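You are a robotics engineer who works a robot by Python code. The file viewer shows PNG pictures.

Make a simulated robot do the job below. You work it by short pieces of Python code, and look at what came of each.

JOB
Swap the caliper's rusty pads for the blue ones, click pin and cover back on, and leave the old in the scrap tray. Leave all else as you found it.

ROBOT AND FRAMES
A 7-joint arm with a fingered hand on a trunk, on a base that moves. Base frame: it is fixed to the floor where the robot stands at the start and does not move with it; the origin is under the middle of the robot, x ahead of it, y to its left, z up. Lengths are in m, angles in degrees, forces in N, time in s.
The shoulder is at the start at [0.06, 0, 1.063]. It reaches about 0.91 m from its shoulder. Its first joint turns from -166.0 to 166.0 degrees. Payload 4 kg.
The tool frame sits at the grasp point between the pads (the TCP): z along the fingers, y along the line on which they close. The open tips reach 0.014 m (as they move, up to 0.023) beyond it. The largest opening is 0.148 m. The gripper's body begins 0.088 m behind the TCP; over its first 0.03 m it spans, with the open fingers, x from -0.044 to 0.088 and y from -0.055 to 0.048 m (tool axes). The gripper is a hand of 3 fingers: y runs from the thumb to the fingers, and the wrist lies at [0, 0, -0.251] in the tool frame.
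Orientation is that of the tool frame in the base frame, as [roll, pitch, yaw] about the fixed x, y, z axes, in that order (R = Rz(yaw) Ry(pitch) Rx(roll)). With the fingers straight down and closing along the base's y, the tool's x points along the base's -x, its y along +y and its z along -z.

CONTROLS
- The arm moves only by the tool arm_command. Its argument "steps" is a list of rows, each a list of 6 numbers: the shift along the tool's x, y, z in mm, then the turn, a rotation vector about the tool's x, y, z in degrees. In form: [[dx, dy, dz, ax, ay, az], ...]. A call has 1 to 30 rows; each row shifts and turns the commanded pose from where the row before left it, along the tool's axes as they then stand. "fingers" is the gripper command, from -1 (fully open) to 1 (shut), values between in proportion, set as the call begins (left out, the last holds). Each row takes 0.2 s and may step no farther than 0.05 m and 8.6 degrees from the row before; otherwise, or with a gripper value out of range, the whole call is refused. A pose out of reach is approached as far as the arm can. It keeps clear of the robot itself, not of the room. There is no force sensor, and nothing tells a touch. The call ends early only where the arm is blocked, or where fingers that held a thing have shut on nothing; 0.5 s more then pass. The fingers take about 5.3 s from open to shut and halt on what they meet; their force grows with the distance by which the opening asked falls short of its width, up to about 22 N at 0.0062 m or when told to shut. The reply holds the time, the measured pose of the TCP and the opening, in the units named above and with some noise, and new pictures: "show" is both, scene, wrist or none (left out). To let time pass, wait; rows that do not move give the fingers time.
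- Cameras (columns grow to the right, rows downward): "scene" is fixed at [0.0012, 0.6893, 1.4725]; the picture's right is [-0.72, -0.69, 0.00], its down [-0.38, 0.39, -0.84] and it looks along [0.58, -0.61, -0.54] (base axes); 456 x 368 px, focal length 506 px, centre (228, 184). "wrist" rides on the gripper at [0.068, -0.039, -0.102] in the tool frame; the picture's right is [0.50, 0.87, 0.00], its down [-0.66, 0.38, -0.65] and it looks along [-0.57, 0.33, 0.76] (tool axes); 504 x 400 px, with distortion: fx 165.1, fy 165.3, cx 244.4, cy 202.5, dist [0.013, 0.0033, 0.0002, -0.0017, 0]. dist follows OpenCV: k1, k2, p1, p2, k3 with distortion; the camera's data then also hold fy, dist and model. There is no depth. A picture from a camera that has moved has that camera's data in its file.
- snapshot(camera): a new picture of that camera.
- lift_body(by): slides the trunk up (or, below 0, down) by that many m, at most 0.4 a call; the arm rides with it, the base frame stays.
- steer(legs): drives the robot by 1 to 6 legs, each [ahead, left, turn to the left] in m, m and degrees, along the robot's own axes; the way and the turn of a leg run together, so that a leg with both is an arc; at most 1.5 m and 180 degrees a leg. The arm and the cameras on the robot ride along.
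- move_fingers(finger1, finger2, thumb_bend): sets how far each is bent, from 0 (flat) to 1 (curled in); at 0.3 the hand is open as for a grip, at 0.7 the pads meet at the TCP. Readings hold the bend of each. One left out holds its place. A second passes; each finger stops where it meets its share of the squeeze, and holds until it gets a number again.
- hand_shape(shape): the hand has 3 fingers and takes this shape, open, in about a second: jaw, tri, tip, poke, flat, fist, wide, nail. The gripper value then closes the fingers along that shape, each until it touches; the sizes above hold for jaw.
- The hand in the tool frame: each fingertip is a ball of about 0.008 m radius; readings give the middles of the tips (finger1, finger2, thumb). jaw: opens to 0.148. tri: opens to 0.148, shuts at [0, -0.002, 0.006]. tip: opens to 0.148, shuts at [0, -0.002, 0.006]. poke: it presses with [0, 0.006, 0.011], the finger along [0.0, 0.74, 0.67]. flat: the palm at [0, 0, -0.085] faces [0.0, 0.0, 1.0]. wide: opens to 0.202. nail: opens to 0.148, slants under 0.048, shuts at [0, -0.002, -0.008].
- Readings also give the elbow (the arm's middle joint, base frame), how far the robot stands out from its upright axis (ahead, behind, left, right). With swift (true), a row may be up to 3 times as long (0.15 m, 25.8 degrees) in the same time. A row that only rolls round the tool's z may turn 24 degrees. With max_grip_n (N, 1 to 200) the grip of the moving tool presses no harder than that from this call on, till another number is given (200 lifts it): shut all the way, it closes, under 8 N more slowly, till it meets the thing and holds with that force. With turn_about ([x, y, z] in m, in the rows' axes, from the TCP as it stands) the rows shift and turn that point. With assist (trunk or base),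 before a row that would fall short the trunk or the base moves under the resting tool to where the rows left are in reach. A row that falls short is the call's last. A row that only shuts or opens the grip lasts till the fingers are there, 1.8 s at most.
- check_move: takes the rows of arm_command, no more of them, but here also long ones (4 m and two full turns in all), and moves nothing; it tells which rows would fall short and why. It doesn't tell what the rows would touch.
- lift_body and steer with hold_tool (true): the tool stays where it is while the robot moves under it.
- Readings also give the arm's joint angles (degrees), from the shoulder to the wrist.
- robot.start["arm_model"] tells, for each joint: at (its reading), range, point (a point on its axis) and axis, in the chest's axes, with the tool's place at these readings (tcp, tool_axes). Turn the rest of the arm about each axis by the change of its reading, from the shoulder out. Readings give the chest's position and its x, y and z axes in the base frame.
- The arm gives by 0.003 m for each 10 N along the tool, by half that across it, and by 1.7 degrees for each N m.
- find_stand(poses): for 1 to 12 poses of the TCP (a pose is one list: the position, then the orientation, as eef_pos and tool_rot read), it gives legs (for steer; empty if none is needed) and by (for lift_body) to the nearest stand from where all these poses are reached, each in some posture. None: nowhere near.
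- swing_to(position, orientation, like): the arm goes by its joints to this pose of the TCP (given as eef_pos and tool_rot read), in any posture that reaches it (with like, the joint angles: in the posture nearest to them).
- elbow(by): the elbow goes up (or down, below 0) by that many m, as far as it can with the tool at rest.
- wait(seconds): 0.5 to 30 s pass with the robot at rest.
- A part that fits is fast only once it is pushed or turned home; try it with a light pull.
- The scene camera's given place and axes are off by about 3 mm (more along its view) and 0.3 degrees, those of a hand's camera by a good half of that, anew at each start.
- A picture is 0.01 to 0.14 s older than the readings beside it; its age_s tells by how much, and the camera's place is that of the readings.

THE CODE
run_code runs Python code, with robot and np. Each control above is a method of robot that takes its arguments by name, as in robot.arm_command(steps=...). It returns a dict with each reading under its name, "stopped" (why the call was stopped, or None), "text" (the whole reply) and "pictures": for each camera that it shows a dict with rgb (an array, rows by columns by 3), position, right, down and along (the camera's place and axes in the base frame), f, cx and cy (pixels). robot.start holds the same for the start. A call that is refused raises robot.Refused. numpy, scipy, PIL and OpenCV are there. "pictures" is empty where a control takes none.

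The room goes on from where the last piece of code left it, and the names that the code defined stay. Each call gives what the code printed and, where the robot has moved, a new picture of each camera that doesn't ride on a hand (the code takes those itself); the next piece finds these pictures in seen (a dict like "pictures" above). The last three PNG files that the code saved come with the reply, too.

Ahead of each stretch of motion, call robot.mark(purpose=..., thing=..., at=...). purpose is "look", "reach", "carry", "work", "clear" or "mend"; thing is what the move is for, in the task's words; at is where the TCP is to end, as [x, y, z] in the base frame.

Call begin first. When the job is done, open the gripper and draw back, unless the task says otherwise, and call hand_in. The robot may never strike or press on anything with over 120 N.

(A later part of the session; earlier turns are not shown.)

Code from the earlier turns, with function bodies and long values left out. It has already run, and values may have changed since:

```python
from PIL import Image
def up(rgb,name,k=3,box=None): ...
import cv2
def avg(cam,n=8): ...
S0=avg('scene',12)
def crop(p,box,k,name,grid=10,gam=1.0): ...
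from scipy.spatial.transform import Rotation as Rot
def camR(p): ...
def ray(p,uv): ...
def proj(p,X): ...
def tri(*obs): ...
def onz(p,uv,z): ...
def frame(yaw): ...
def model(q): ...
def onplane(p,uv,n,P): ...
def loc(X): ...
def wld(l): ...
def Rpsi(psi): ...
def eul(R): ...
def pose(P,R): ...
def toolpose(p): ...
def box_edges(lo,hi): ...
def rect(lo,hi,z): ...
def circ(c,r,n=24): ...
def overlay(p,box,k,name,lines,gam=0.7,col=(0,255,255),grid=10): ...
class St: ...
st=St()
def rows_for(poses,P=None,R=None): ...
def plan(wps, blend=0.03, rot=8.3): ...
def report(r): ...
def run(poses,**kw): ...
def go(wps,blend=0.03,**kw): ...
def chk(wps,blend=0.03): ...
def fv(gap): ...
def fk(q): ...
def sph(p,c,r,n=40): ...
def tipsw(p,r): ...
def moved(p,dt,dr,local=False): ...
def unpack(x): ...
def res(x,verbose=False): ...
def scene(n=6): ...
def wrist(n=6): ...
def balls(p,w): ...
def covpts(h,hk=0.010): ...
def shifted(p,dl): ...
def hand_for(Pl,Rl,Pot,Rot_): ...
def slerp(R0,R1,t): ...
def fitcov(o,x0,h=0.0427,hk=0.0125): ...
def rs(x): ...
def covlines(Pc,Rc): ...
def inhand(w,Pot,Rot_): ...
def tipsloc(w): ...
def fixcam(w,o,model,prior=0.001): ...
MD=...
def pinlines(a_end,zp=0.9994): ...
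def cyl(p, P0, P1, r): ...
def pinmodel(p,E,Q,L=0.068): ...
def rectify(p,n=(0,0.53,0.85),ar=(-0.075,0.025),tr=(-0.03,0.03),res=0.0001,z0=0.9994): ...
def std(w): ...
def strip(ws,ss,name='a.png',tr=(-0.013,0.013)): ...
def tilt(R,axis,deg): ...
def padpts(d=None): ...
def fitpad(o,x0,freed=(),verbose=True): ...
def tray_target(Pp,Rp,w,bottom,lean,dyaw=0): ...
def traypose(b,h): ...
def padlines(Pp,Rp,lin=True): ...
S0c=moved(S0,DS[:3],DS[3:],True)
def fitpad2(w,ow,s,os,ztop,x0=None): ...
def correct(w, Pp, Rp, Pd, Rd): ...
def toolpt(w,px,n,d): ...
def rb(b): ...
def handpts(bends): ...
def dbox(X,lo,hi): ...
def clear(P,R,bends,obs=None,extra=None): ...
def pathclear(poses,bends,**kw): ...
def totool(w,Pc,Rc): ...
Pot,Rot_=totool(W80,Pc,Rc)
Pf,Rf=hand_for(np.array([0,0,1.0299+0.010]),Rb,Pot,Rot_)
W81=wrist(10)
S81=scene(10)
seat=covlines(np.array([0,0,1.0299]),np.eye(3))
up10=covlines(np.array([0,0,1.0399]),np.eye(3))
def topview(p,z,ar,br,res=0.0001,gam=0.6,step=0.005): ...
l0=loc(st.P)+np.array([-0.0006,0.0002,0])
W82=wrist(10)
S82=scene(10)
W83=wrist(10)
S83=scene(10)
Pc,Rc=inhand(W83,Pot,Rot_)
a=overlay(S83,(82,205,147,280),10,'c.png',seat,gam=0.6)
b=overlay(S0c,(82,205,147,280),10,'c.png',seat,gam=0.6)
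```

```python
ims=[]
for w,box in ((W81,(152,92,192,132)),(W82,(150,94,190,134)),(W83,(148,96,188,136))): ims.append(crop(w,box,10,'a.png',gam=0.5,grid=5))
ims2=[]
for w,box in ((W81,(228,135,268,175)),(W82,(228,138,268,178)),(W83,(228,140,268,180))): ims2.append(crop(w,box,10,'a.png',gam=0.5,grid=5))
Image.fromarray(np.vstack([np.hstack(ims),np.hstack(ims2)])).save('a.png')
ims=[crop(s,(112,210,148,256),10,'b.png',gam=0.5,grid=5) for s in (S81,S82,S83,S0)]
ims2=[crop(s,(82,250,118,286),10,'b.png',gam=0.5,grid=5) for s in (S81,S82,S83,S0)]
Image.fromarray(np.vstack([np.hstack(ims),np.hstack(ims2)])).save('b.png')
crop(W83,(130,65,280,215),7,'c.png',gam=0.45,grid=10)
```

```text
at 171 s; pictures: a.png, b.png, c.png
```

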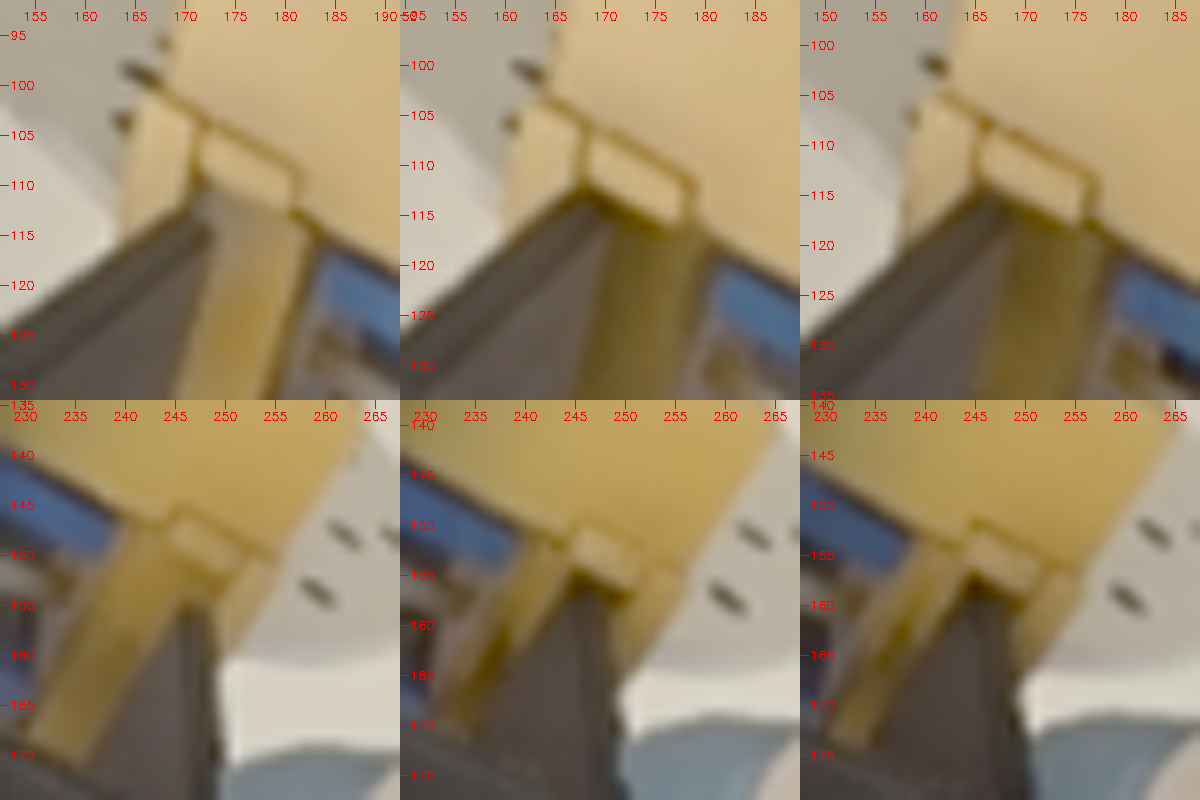

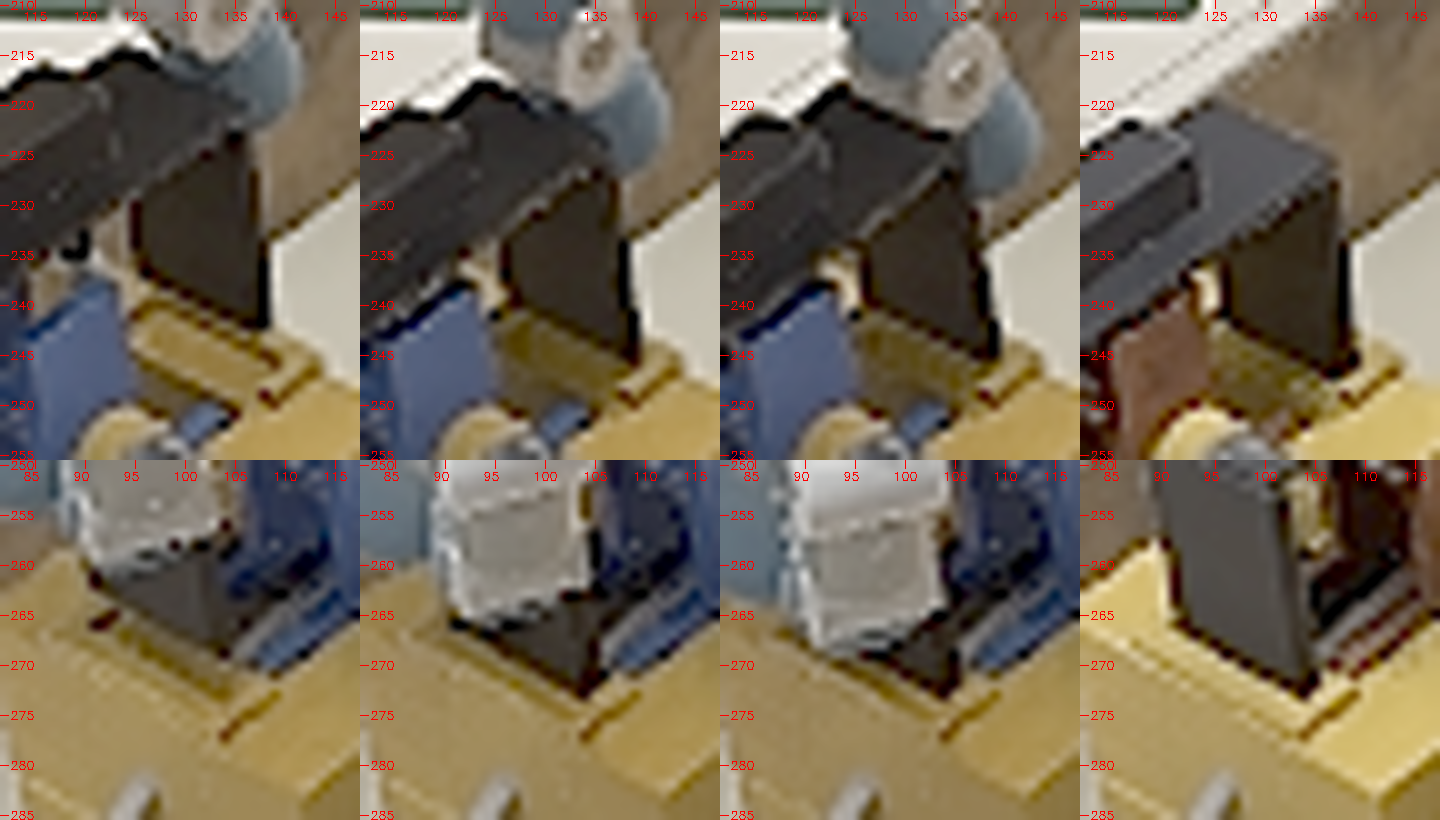

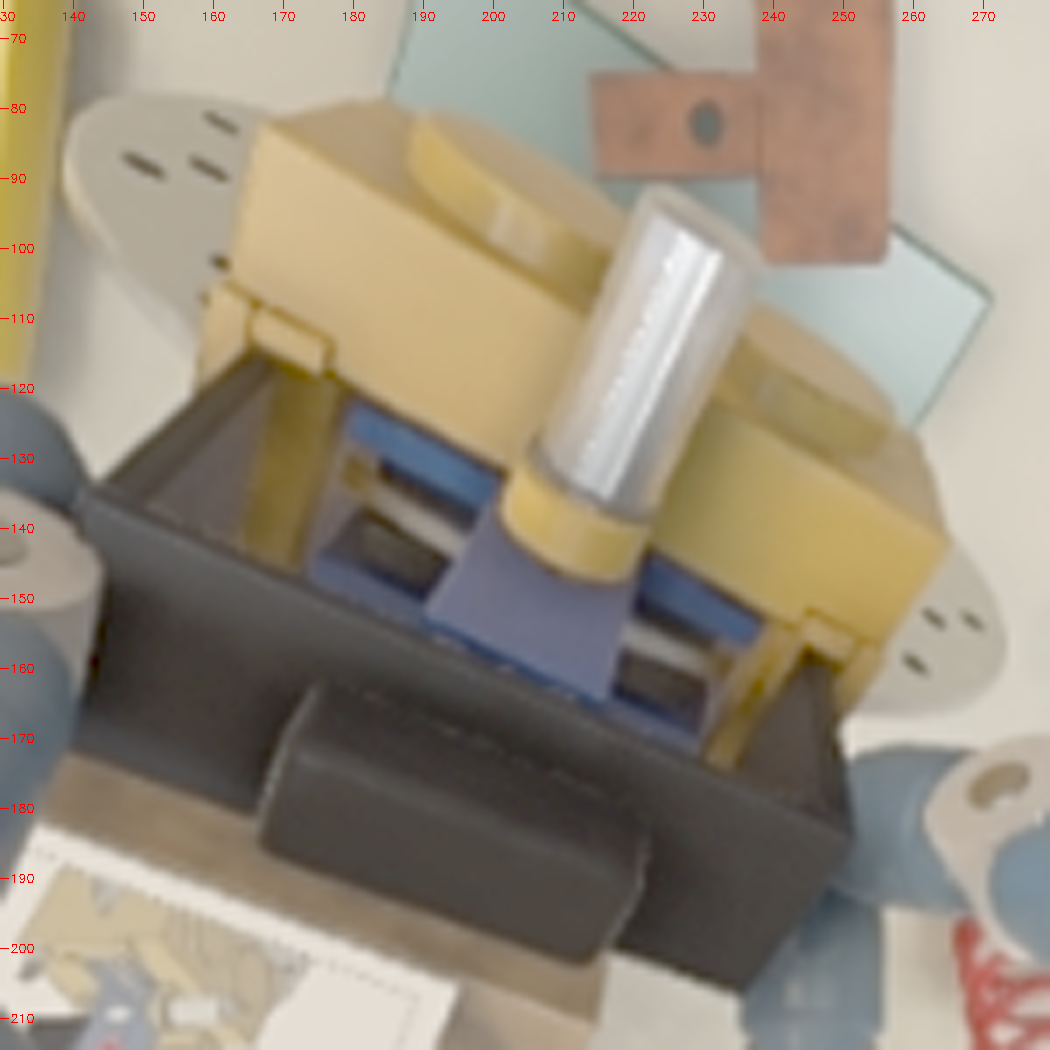

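```python
robot.mark(purpose='work',thing='cover',at=list(wld(l0+[0,0.0018,-0.011])))
r=go([(wld(l0+[0,0.0006,-0.011]),Rf,0.0025,0.001),(wld(l0+[0,0.0018,-0.0105]),Rf,0.001)])
W84=wrist(10); S84=scene(10)
def closeups(ws,ss):
    ims=[];ims2=[]
    for w in ws:
        for L,b in ((ims,-0.034),(ims2,0.034)):
            c=proj(w,[wld([-0.0135,b,0.9915])])[0].round().astype(int); L.append(crop(w,(c[0]-20,c[1]-20,c[0]+20,c[1]+20),10,'x.png',gam=0.5,grid=5))
    j=[crop(s,(112,210,148,256),10,'x.png',gam=0.5,grid=5) for s in ss]; j2=[crop(s,(82,240,118,286),10,'x.png',gam=0.5,grid=5) for s in ss]
    Image.fromarray(np.vstack([np.hstack(ims),np.hstack(ims2)])).save('a.png')
    Image.fromarray(np.vstack([np.hstack(j),np.hstack(j2)])).save('b.png')
closeups([W82,W83,W84],[S82,S83,S84,S0])
crop(W84,(130,65,280,215),7,'c.png',gam=0.45,grid=10)
```

```text
t 172.0 stop None loc [  -0.7966   38.3285 1024.8   ] err mm [-2.0102 -0.7042 -1.1352] rot err [-0.13 -0.05 -0.01]
  gap 0.0745 bend [0.69, 0.69, 0.33] tips [[7.5, 5.4, 6.2], [-8.2, 4.5, 6.1], [0.7, -83.7, 5.0]] q [-34.1, 21.7, -15.6, 91.0, 6.6, 68.7, -81.9] trunk [-0.498, 0.092]
cam-derived TCP loc [  -1.3606   39.3096 1025.1216] cmd [   1.2136   39.0327 1025.9352] rot err [ 0.03 -0.06  0.03]
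at 172 s; pictures: scene, a.png, b.png, c.png
```

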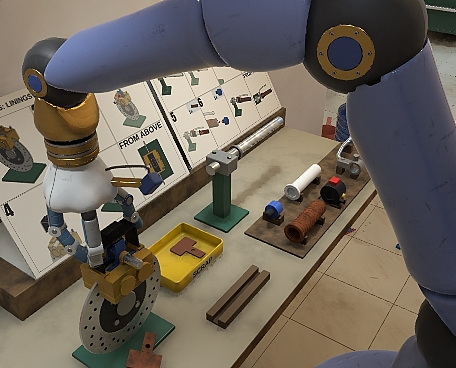

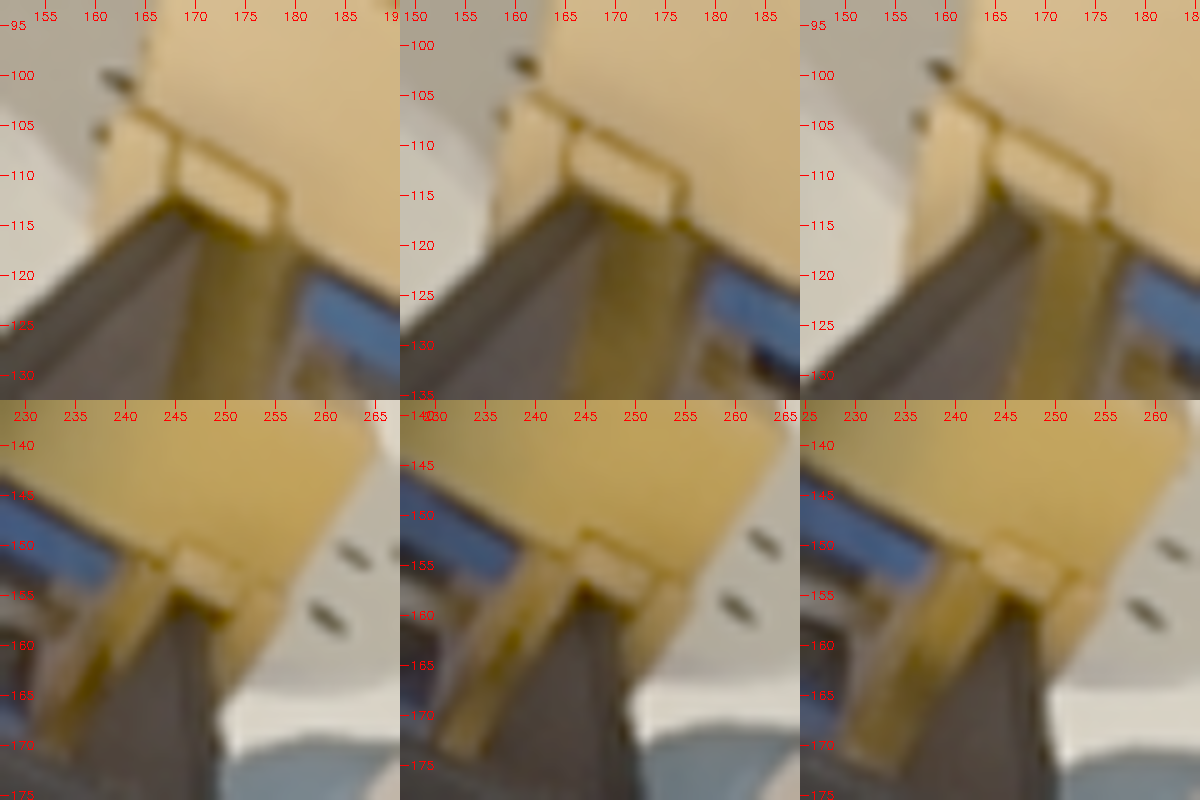

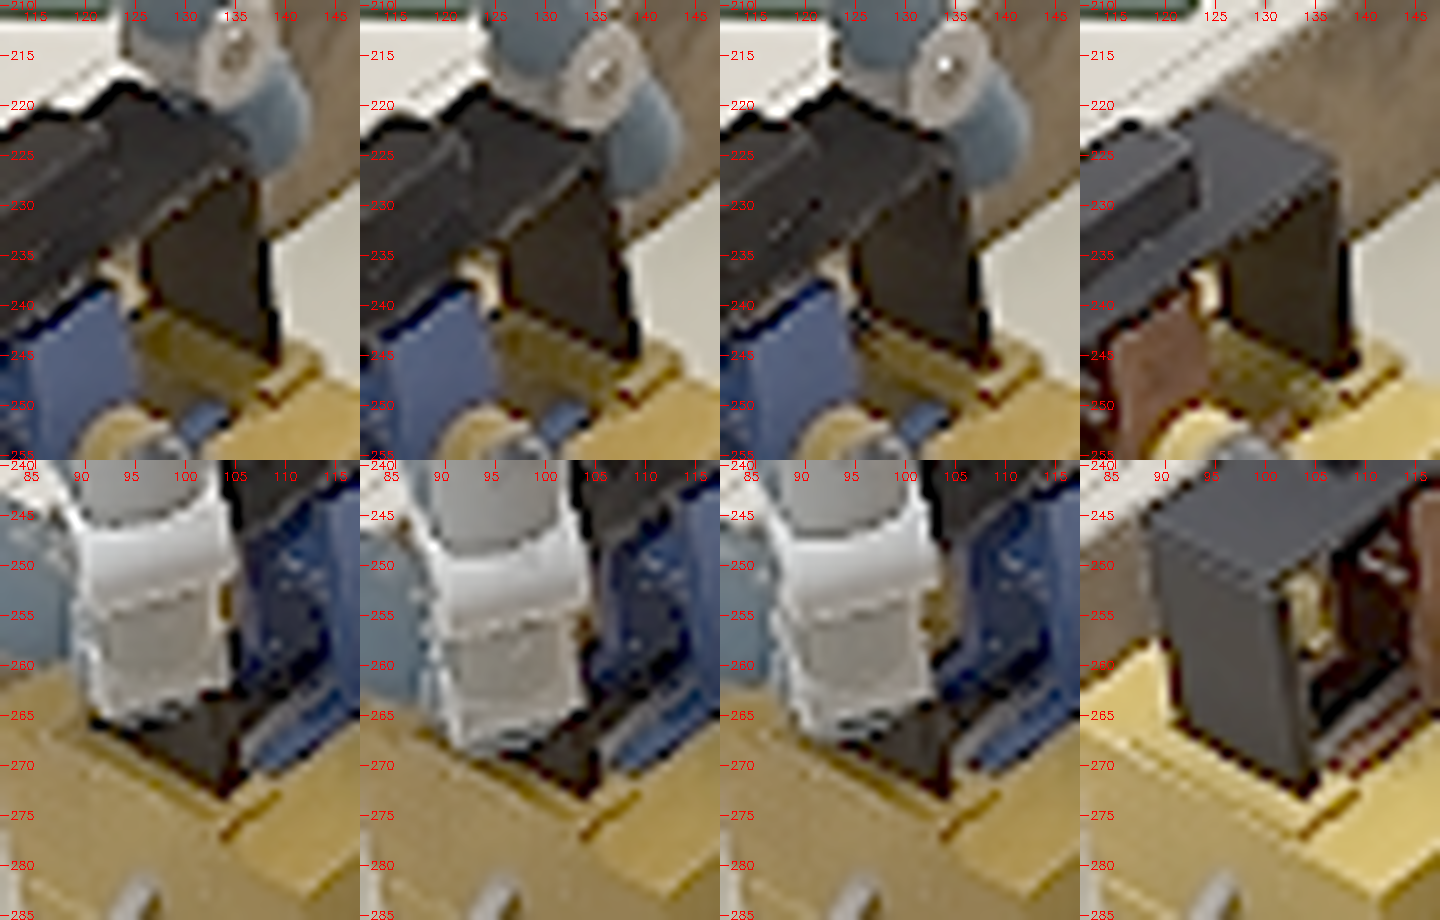

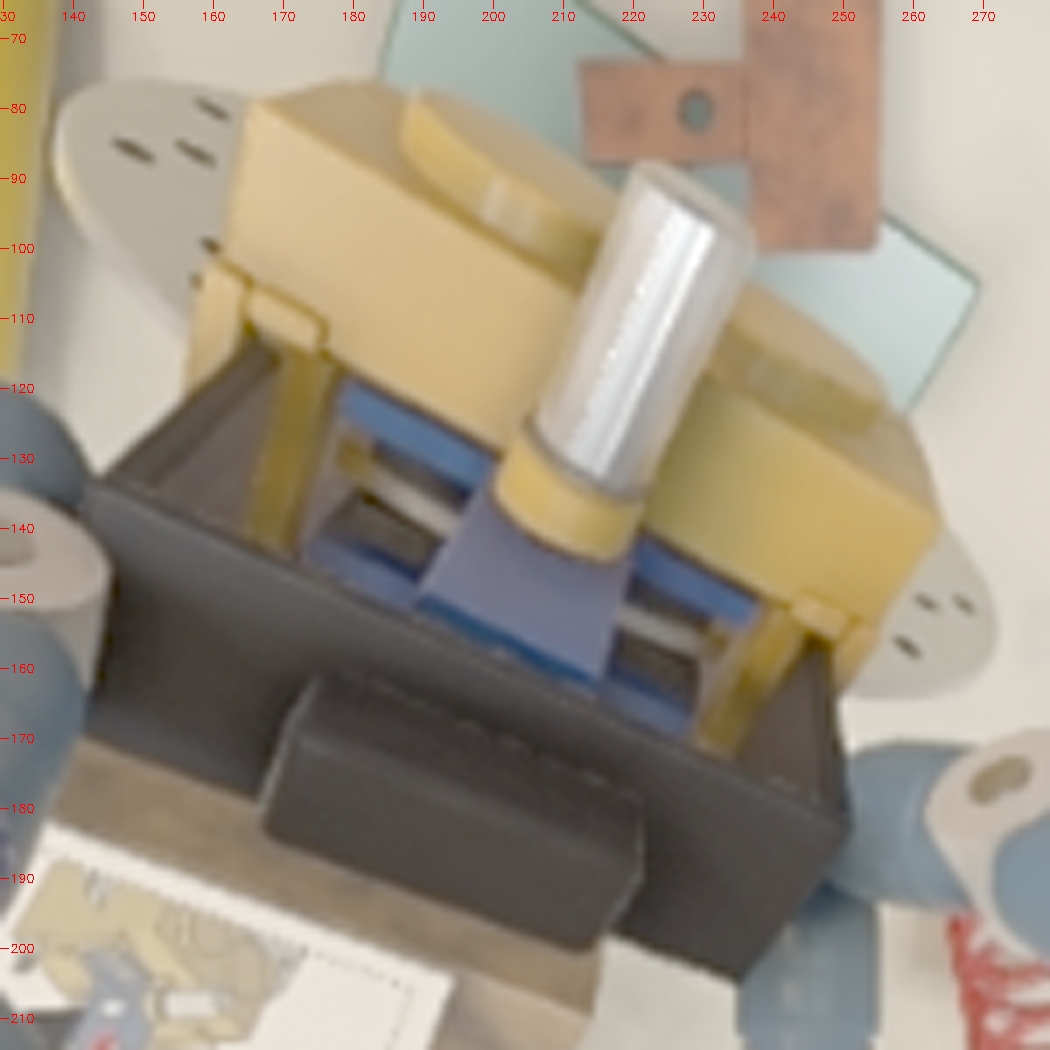

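```python
W84c=fixcam(W84,dict(bFR=(165.3,78.8),bFL=(264,139),gFL=(269.6,105.3)),MD)
o=dict(FR=(141.6,133.3),lFR=(165.6,112.6),FL=(251.3,183.2),BL=(235.2,205.3),kBL=(212.6,201.2),kBR=(165.6,182.8),lFL=(248.3,156.6))
Pc,Rc=fitcov([(W84c,o)],np.r_[0,0,1.032,0,0,0],0.042,0.012)
print({k:((Pc+Rc@np.array(v))*1000).round(1).tolist() for k,v in covpts(0.042,0.012).items() if k[0]!='k'})
overlay(W84c,(130,65,280,215),7,'c.png',covlines(Pc,Rc),gam=0.45,grid=10)
a=overlay(S84,(82,205,147,280),10,'a.png',covlines(Pc,Rc),gam=0.6); b=overlay(S0c,(82,205,147,280),10,'a.png',seat,gam=0.6)
Image.fromarray(np.hstack([a,b])).save('a.png')
Image.fromarray(topview(W84c,0.9915,(-0.036,0.010),(-0.052,0.052))).save('b.png')
```

```text
shift [ 1.94 -0.69  1.7 ] TCP [   0.6   38.6 1026.8] res [-0.1 -0.1  0.2  0.5 -0.5 -0.2]
[   0.5432    1.8477 1033.4796] [-1.5199 -0.173   0.6516] [ 0.3 -0.8  0.5  0.3 -0.1 -0.6 -0.4  0.6 -0.3  0.2  0.1  1.2 -0.3 -0.9]
{'FL': [-12.0, 37.0, 1033.0], 'BL': [13.0, 37.0, 1033.0], 'FR': [-12.0, -33.0, 1034.0], 'BR': [14.0, -33.0, 1034.0], 'lFL': [-12.0, 36.0, 991.0], 'lBL': [13.0, 36.0, 991.0], 'lFR': [-12.0, -35.0, 992.0], 'lBR': [14.0, -34.0, 992.0]}
{'FL': [-12.5, 36.9, 1032.5], 'BL': [12.7, 37.2, 1032.6], 'FR': [-11.7, -33.5, 1034.4], 'BR': [13.5, -33.2, 1034.4], 'lFL': [-12.3, 35.8, 990.5], 'lBL': [12.9, 36.1, 990.6], 'lFR': [-11.5, -34.6, 992.4], 'lBR': [13.7, -34.3, 992.5]}
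at 172 s; pictures: c.png, a.png, b.png
```

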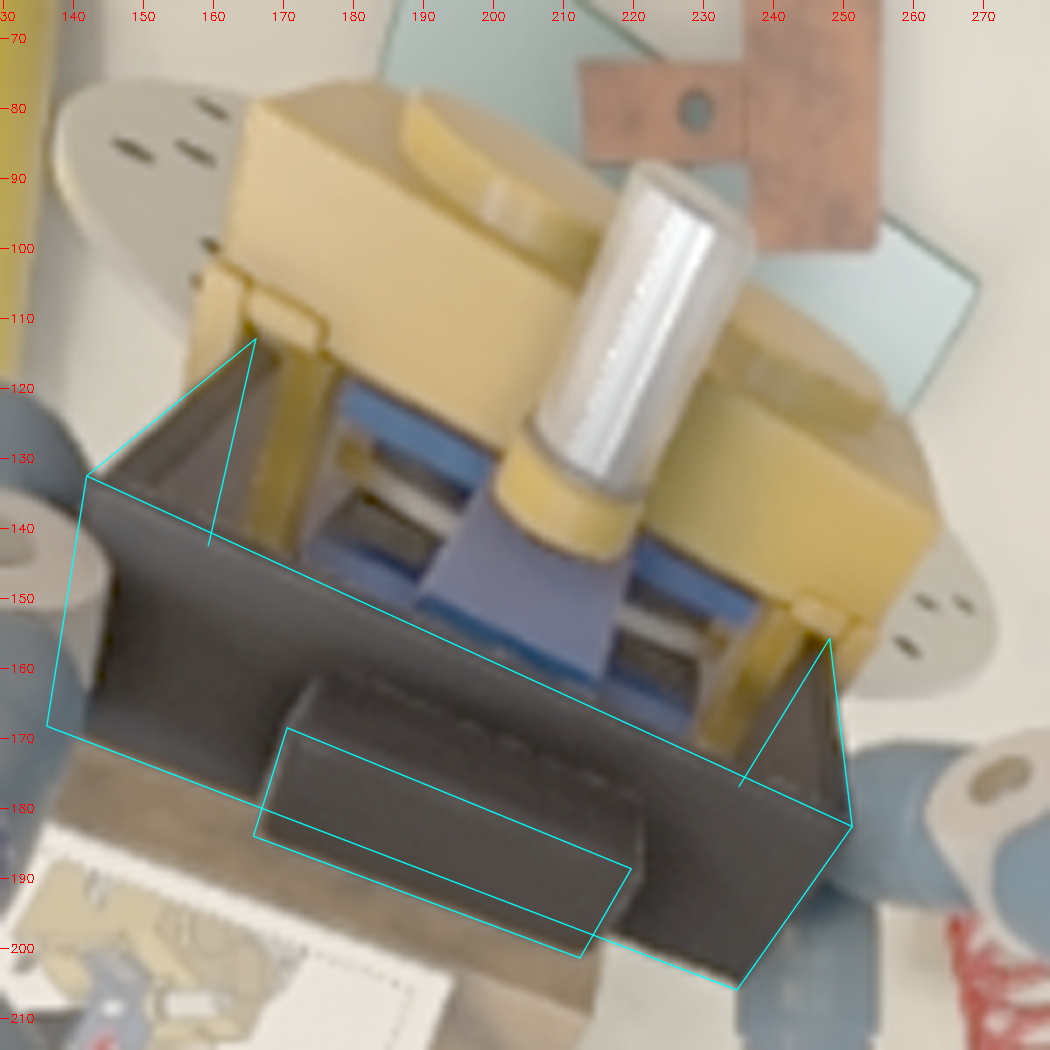

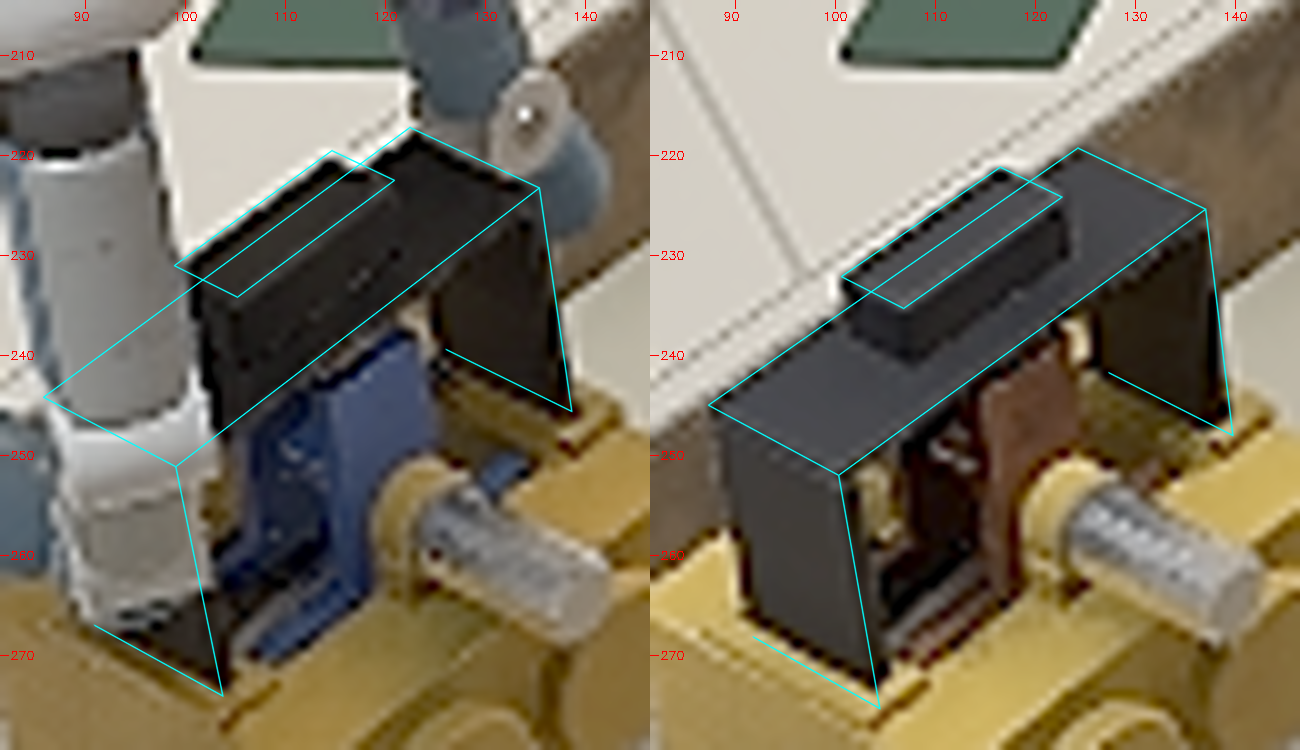

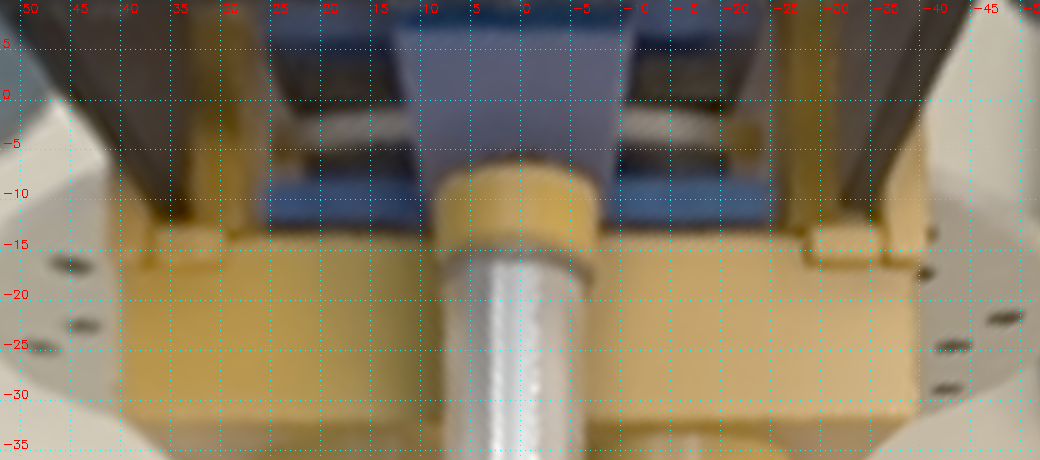

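```python
Rd=Rot.from_rotvec(np.radians([0.3,-0.3,0.2])).as_matrix()
T,Rf2=correct(W84c,Pc,Rc,np.array([0.0002,0.0003,1.0305]),Rd)
print(loc(T)*1000)
robot.mark(purpose='work',thing='cover',at=list(T+[0,0,-0.003]))
r=go([(T,Rf2,0.0012,0.001),(T+[0,0,-0.003],Rf2,0.0015)])
W85=wrist(10); S85=scene(10)
closeups([W83,W84,W85],[S83,S84,S85,S0])
a=overlay(S85,(82,205,147,280),10,'c.png',seat,gam=0.6); b=overlay(S0c,(82,205,147,280),10,'c.png',seat,gam=0.6)
Image.fromarray(np.hstack([a,b])).save('c.png')
```

```text
[   1.1713   37.6765 1024.1281]
t 173.3 stop None loc [  -1.8543   38.6907 1023.5   ] err mm [-3.0255  1.0142  2.3719] rot err [-0.35 -0.03  0.02]
  gap 0.0749 bend [0.7, 0.69, 0.33] tips [[7.5, 5.4, 6.2], [-8.2, 4.5, 6.1], [-0.2, -84.8, 4.5]] q [-33.1, 21.3, -15.4, 91.9, 7.9, 67.8, -82.8] trunk [-0.498, 0.092]
cam-derived TCP loc [  -2.4407   36.5173 1024.2293] cmd [   1.1713   37.6765 1021.1281] rot err [-0.55  0.05  0.09]
at 173 s; pictures: scene, a.png, b.png, c.png
```

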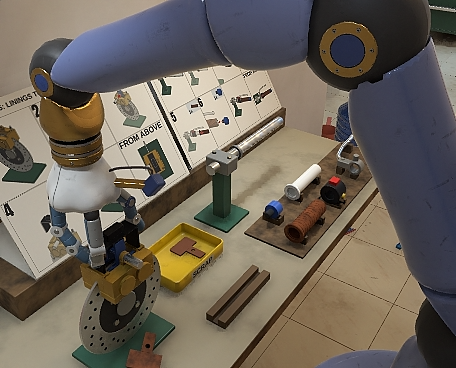

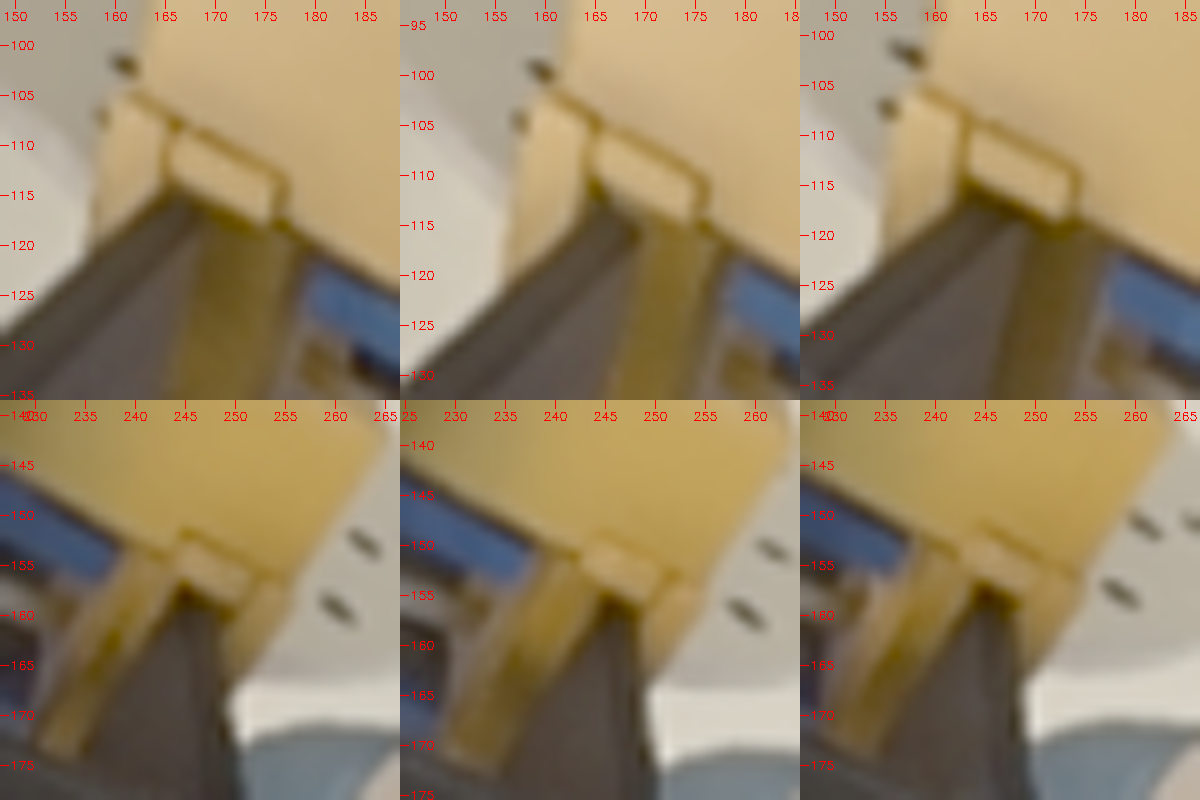

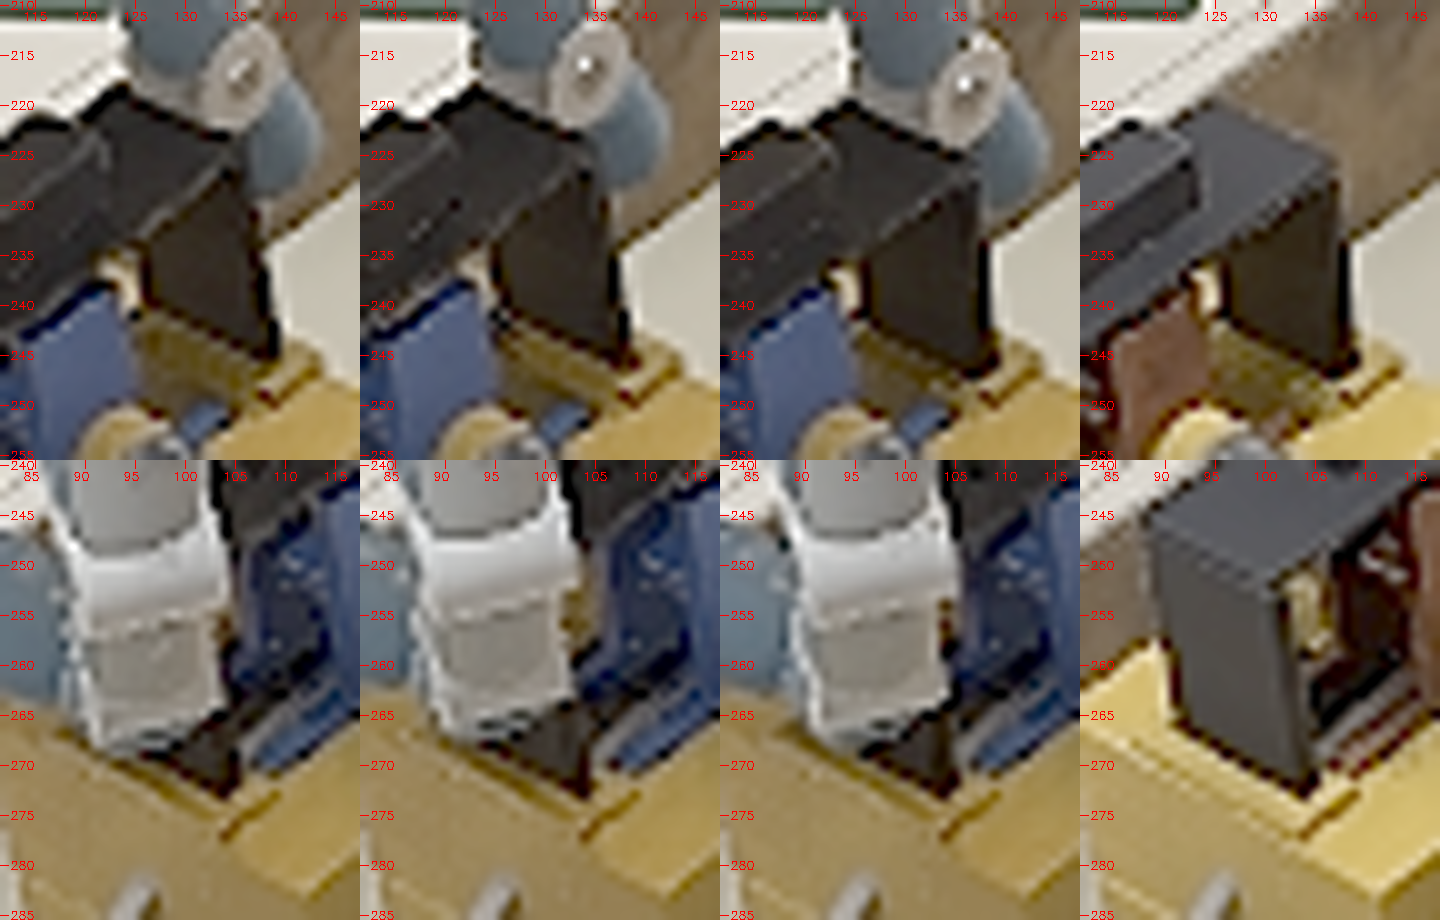

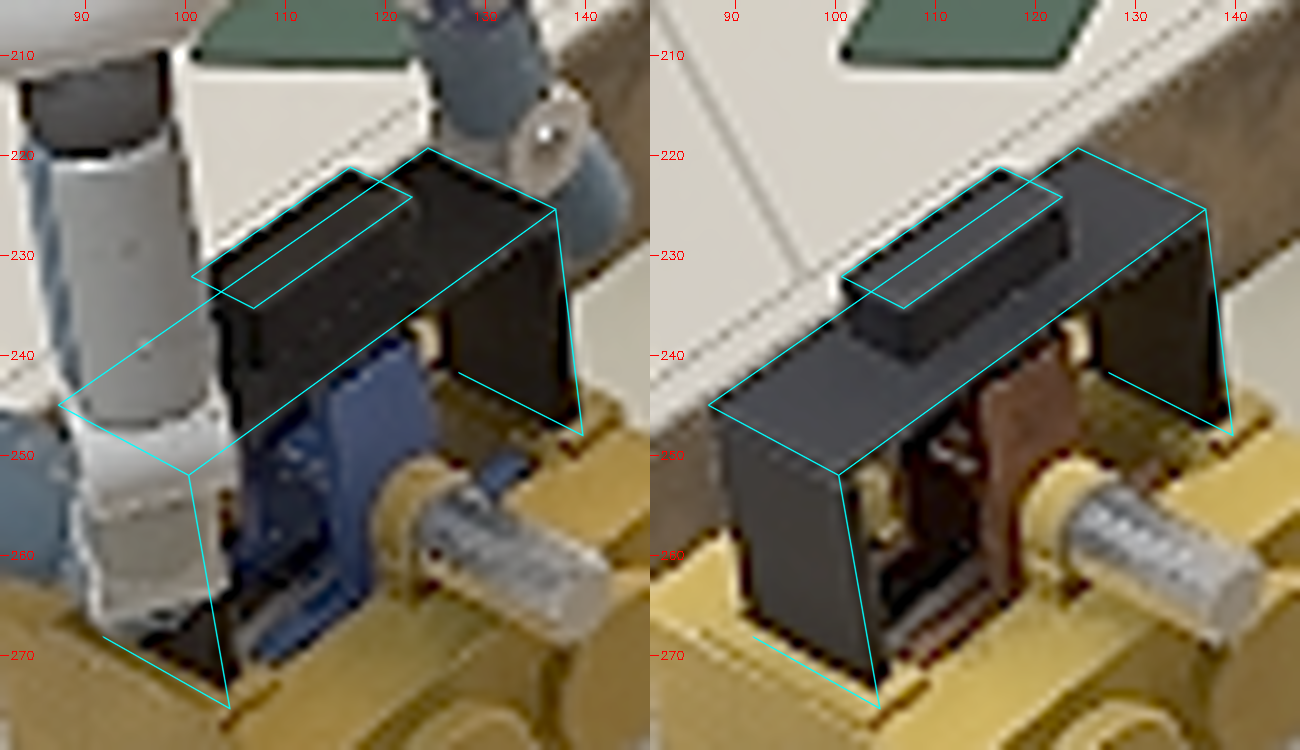

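```python
l1=loc(st.P)
robot.mark(purpose='work',thing='cover',at=list(wld([l1[0],l1[1],1.0245])))
r=go([(wld([l1[0],l1[1],1.0185]),Rf2,0.0013)])
W86=wrist(6); S86=scene(6)
r=go([(wld([l1[0],l1[1],1.0245]),Rf2,0.0015)])
W87=wrist(10); S87=scene(10)
closeups([W85,W86,W87],[S85,S86,S87,S0])
a=overlay(S87,(82,205,147,280),10,'c.png',seat,gam=0.6); b=overlay(S86,(82,205,147,280),10,'c.png',seat,gam=0.6)
Image.fromarray(np.hstack([a,b])).save('c.png')
```

```text
t 174.3 stop None loc [  -0.5024   36.2613 1021.1   ] err mm [-1.6736 -1.4153  2.6   ] rot err [-0.95  0.08  0.03]
  gap 0.0753 bend [0.7, 0.69, 0.33] tips [[7.5, 5.4, 6.2], [-8.2, 4.5, 6.1], [-0.2, -84.8, 4.5]] q [-33.2, 21.5, -15.4, 92.0, 7.6, 67.6, -82.7] trunk [-0.498, 0.092]
cam-derived TCP loc [  -0.342    37.0546 1021.366 ] cmd [   1.1713   37.6765 1018.5   ] rot err [-0.86 -0.01  0.07]
t 175.7 stop None loc [  -0.7242   36.8005 1023.8   ] err mm [-1.8955 -0.876  -0.7   ] rot err [-0.15 -0.13  0.02]
  gap 0.0748 bend [0.69, 0.69, 0.33] tips [[7.5, 5.4, 6.2], [-8.2, 4.5, 6.1], [-0.2, -83.4, 4.4]] q [-32.8, 21.0, -15.2, 92.0, 8.2, 67.9, -83.1] trunk [-0.498, 0.092]
cam-derived TCP loc [  -1.9534   37.6654 1024.9962] cmd [   1.1713   37.6765 1024.5   ] rot err [-0.14 -0.01  0.07]
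at 176 s; pictures: scene, a.png, b.png, c.png
```

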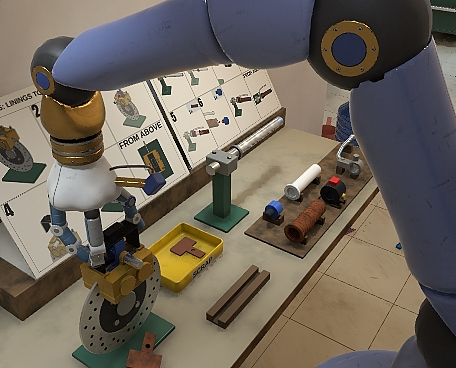

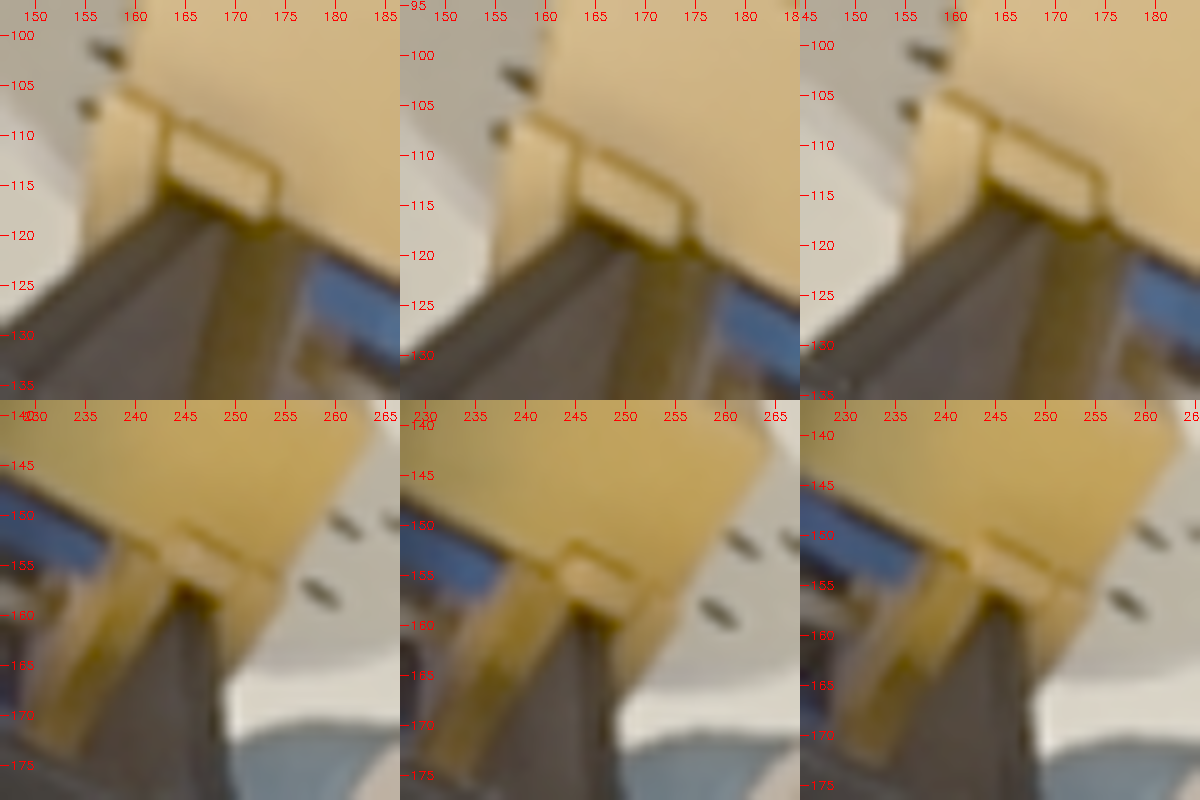

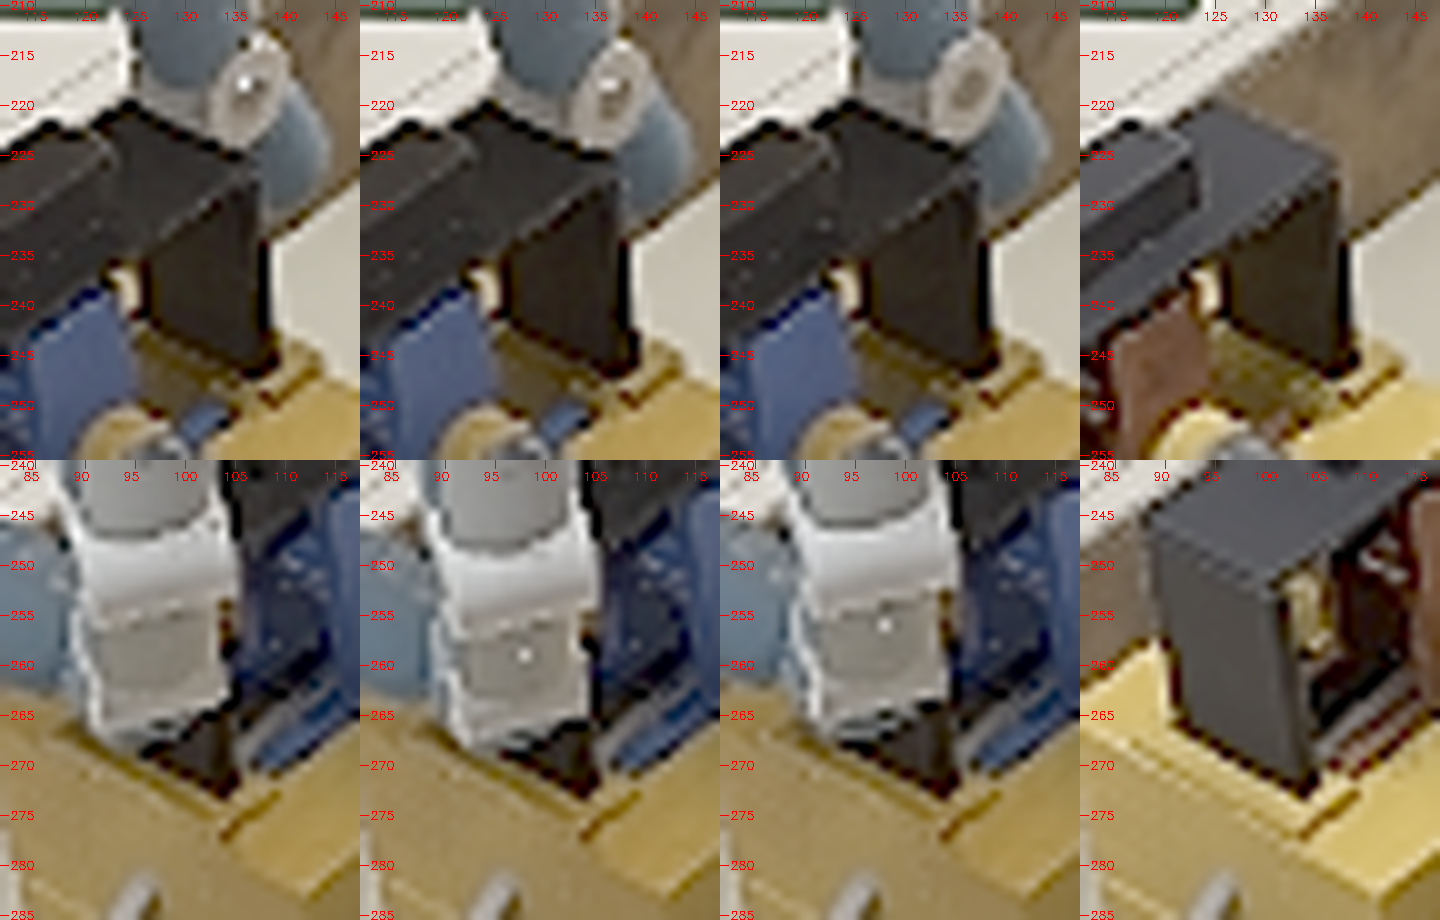

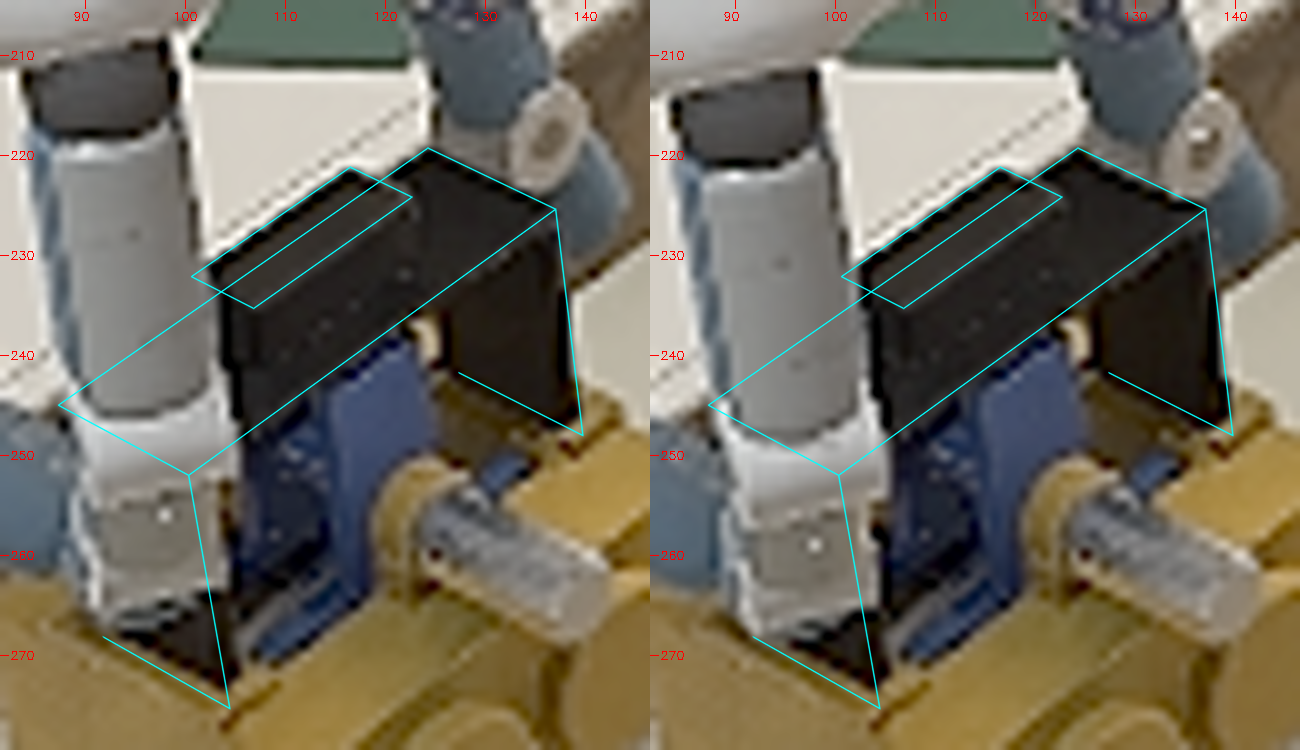

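```python
robot.mark(purpose='work',thing='cover',at=list(wld([l1[0],l1[1],1.0275])))
r=go([(wld([l1[0],l1[1],1.0275]),Rf2,0.0015)])
W88=wrist(10); S88=scene(10)
closeups([W86,W87,W88],[S86,S87,S88,S0])
a=overlay(S88,(82,205,147,280),10,'c.png',seat,gam=0.6); b=overlay(S86,(82,205,147,280),10,'c.png',seat,gam=0.6)
Image.fromarray(np.hstack([a,b])).save('c.png')
```

```text
t 176.7 stop None loc [  -0.4908   37.6754 1026.9   ] err mm [-1.662  -0.0011 -0.6   ] rot err [ 0.15 -0.13  0.02]
  gap 0.074 bend [0.69, 0.69, 0.33] tips [[7.5, 5.4, 6.2], [-8.2, 4.5, 6.1], [-0.2, -83.4, 4.4]] q [-32.6, 21.0, -15.1, 91.6, 8.4, 68.3, -83.2] trunk [-0.498, 0.092]
cam-derived TCP loc [  -0.5283   37.096  1028.5849] cmd [   1.1713   37.6765 1027.5   ] rot err [ 0.13 -0.09  0.03]
at 177 s; pictures: scene, a.png, b.png, c.png
```

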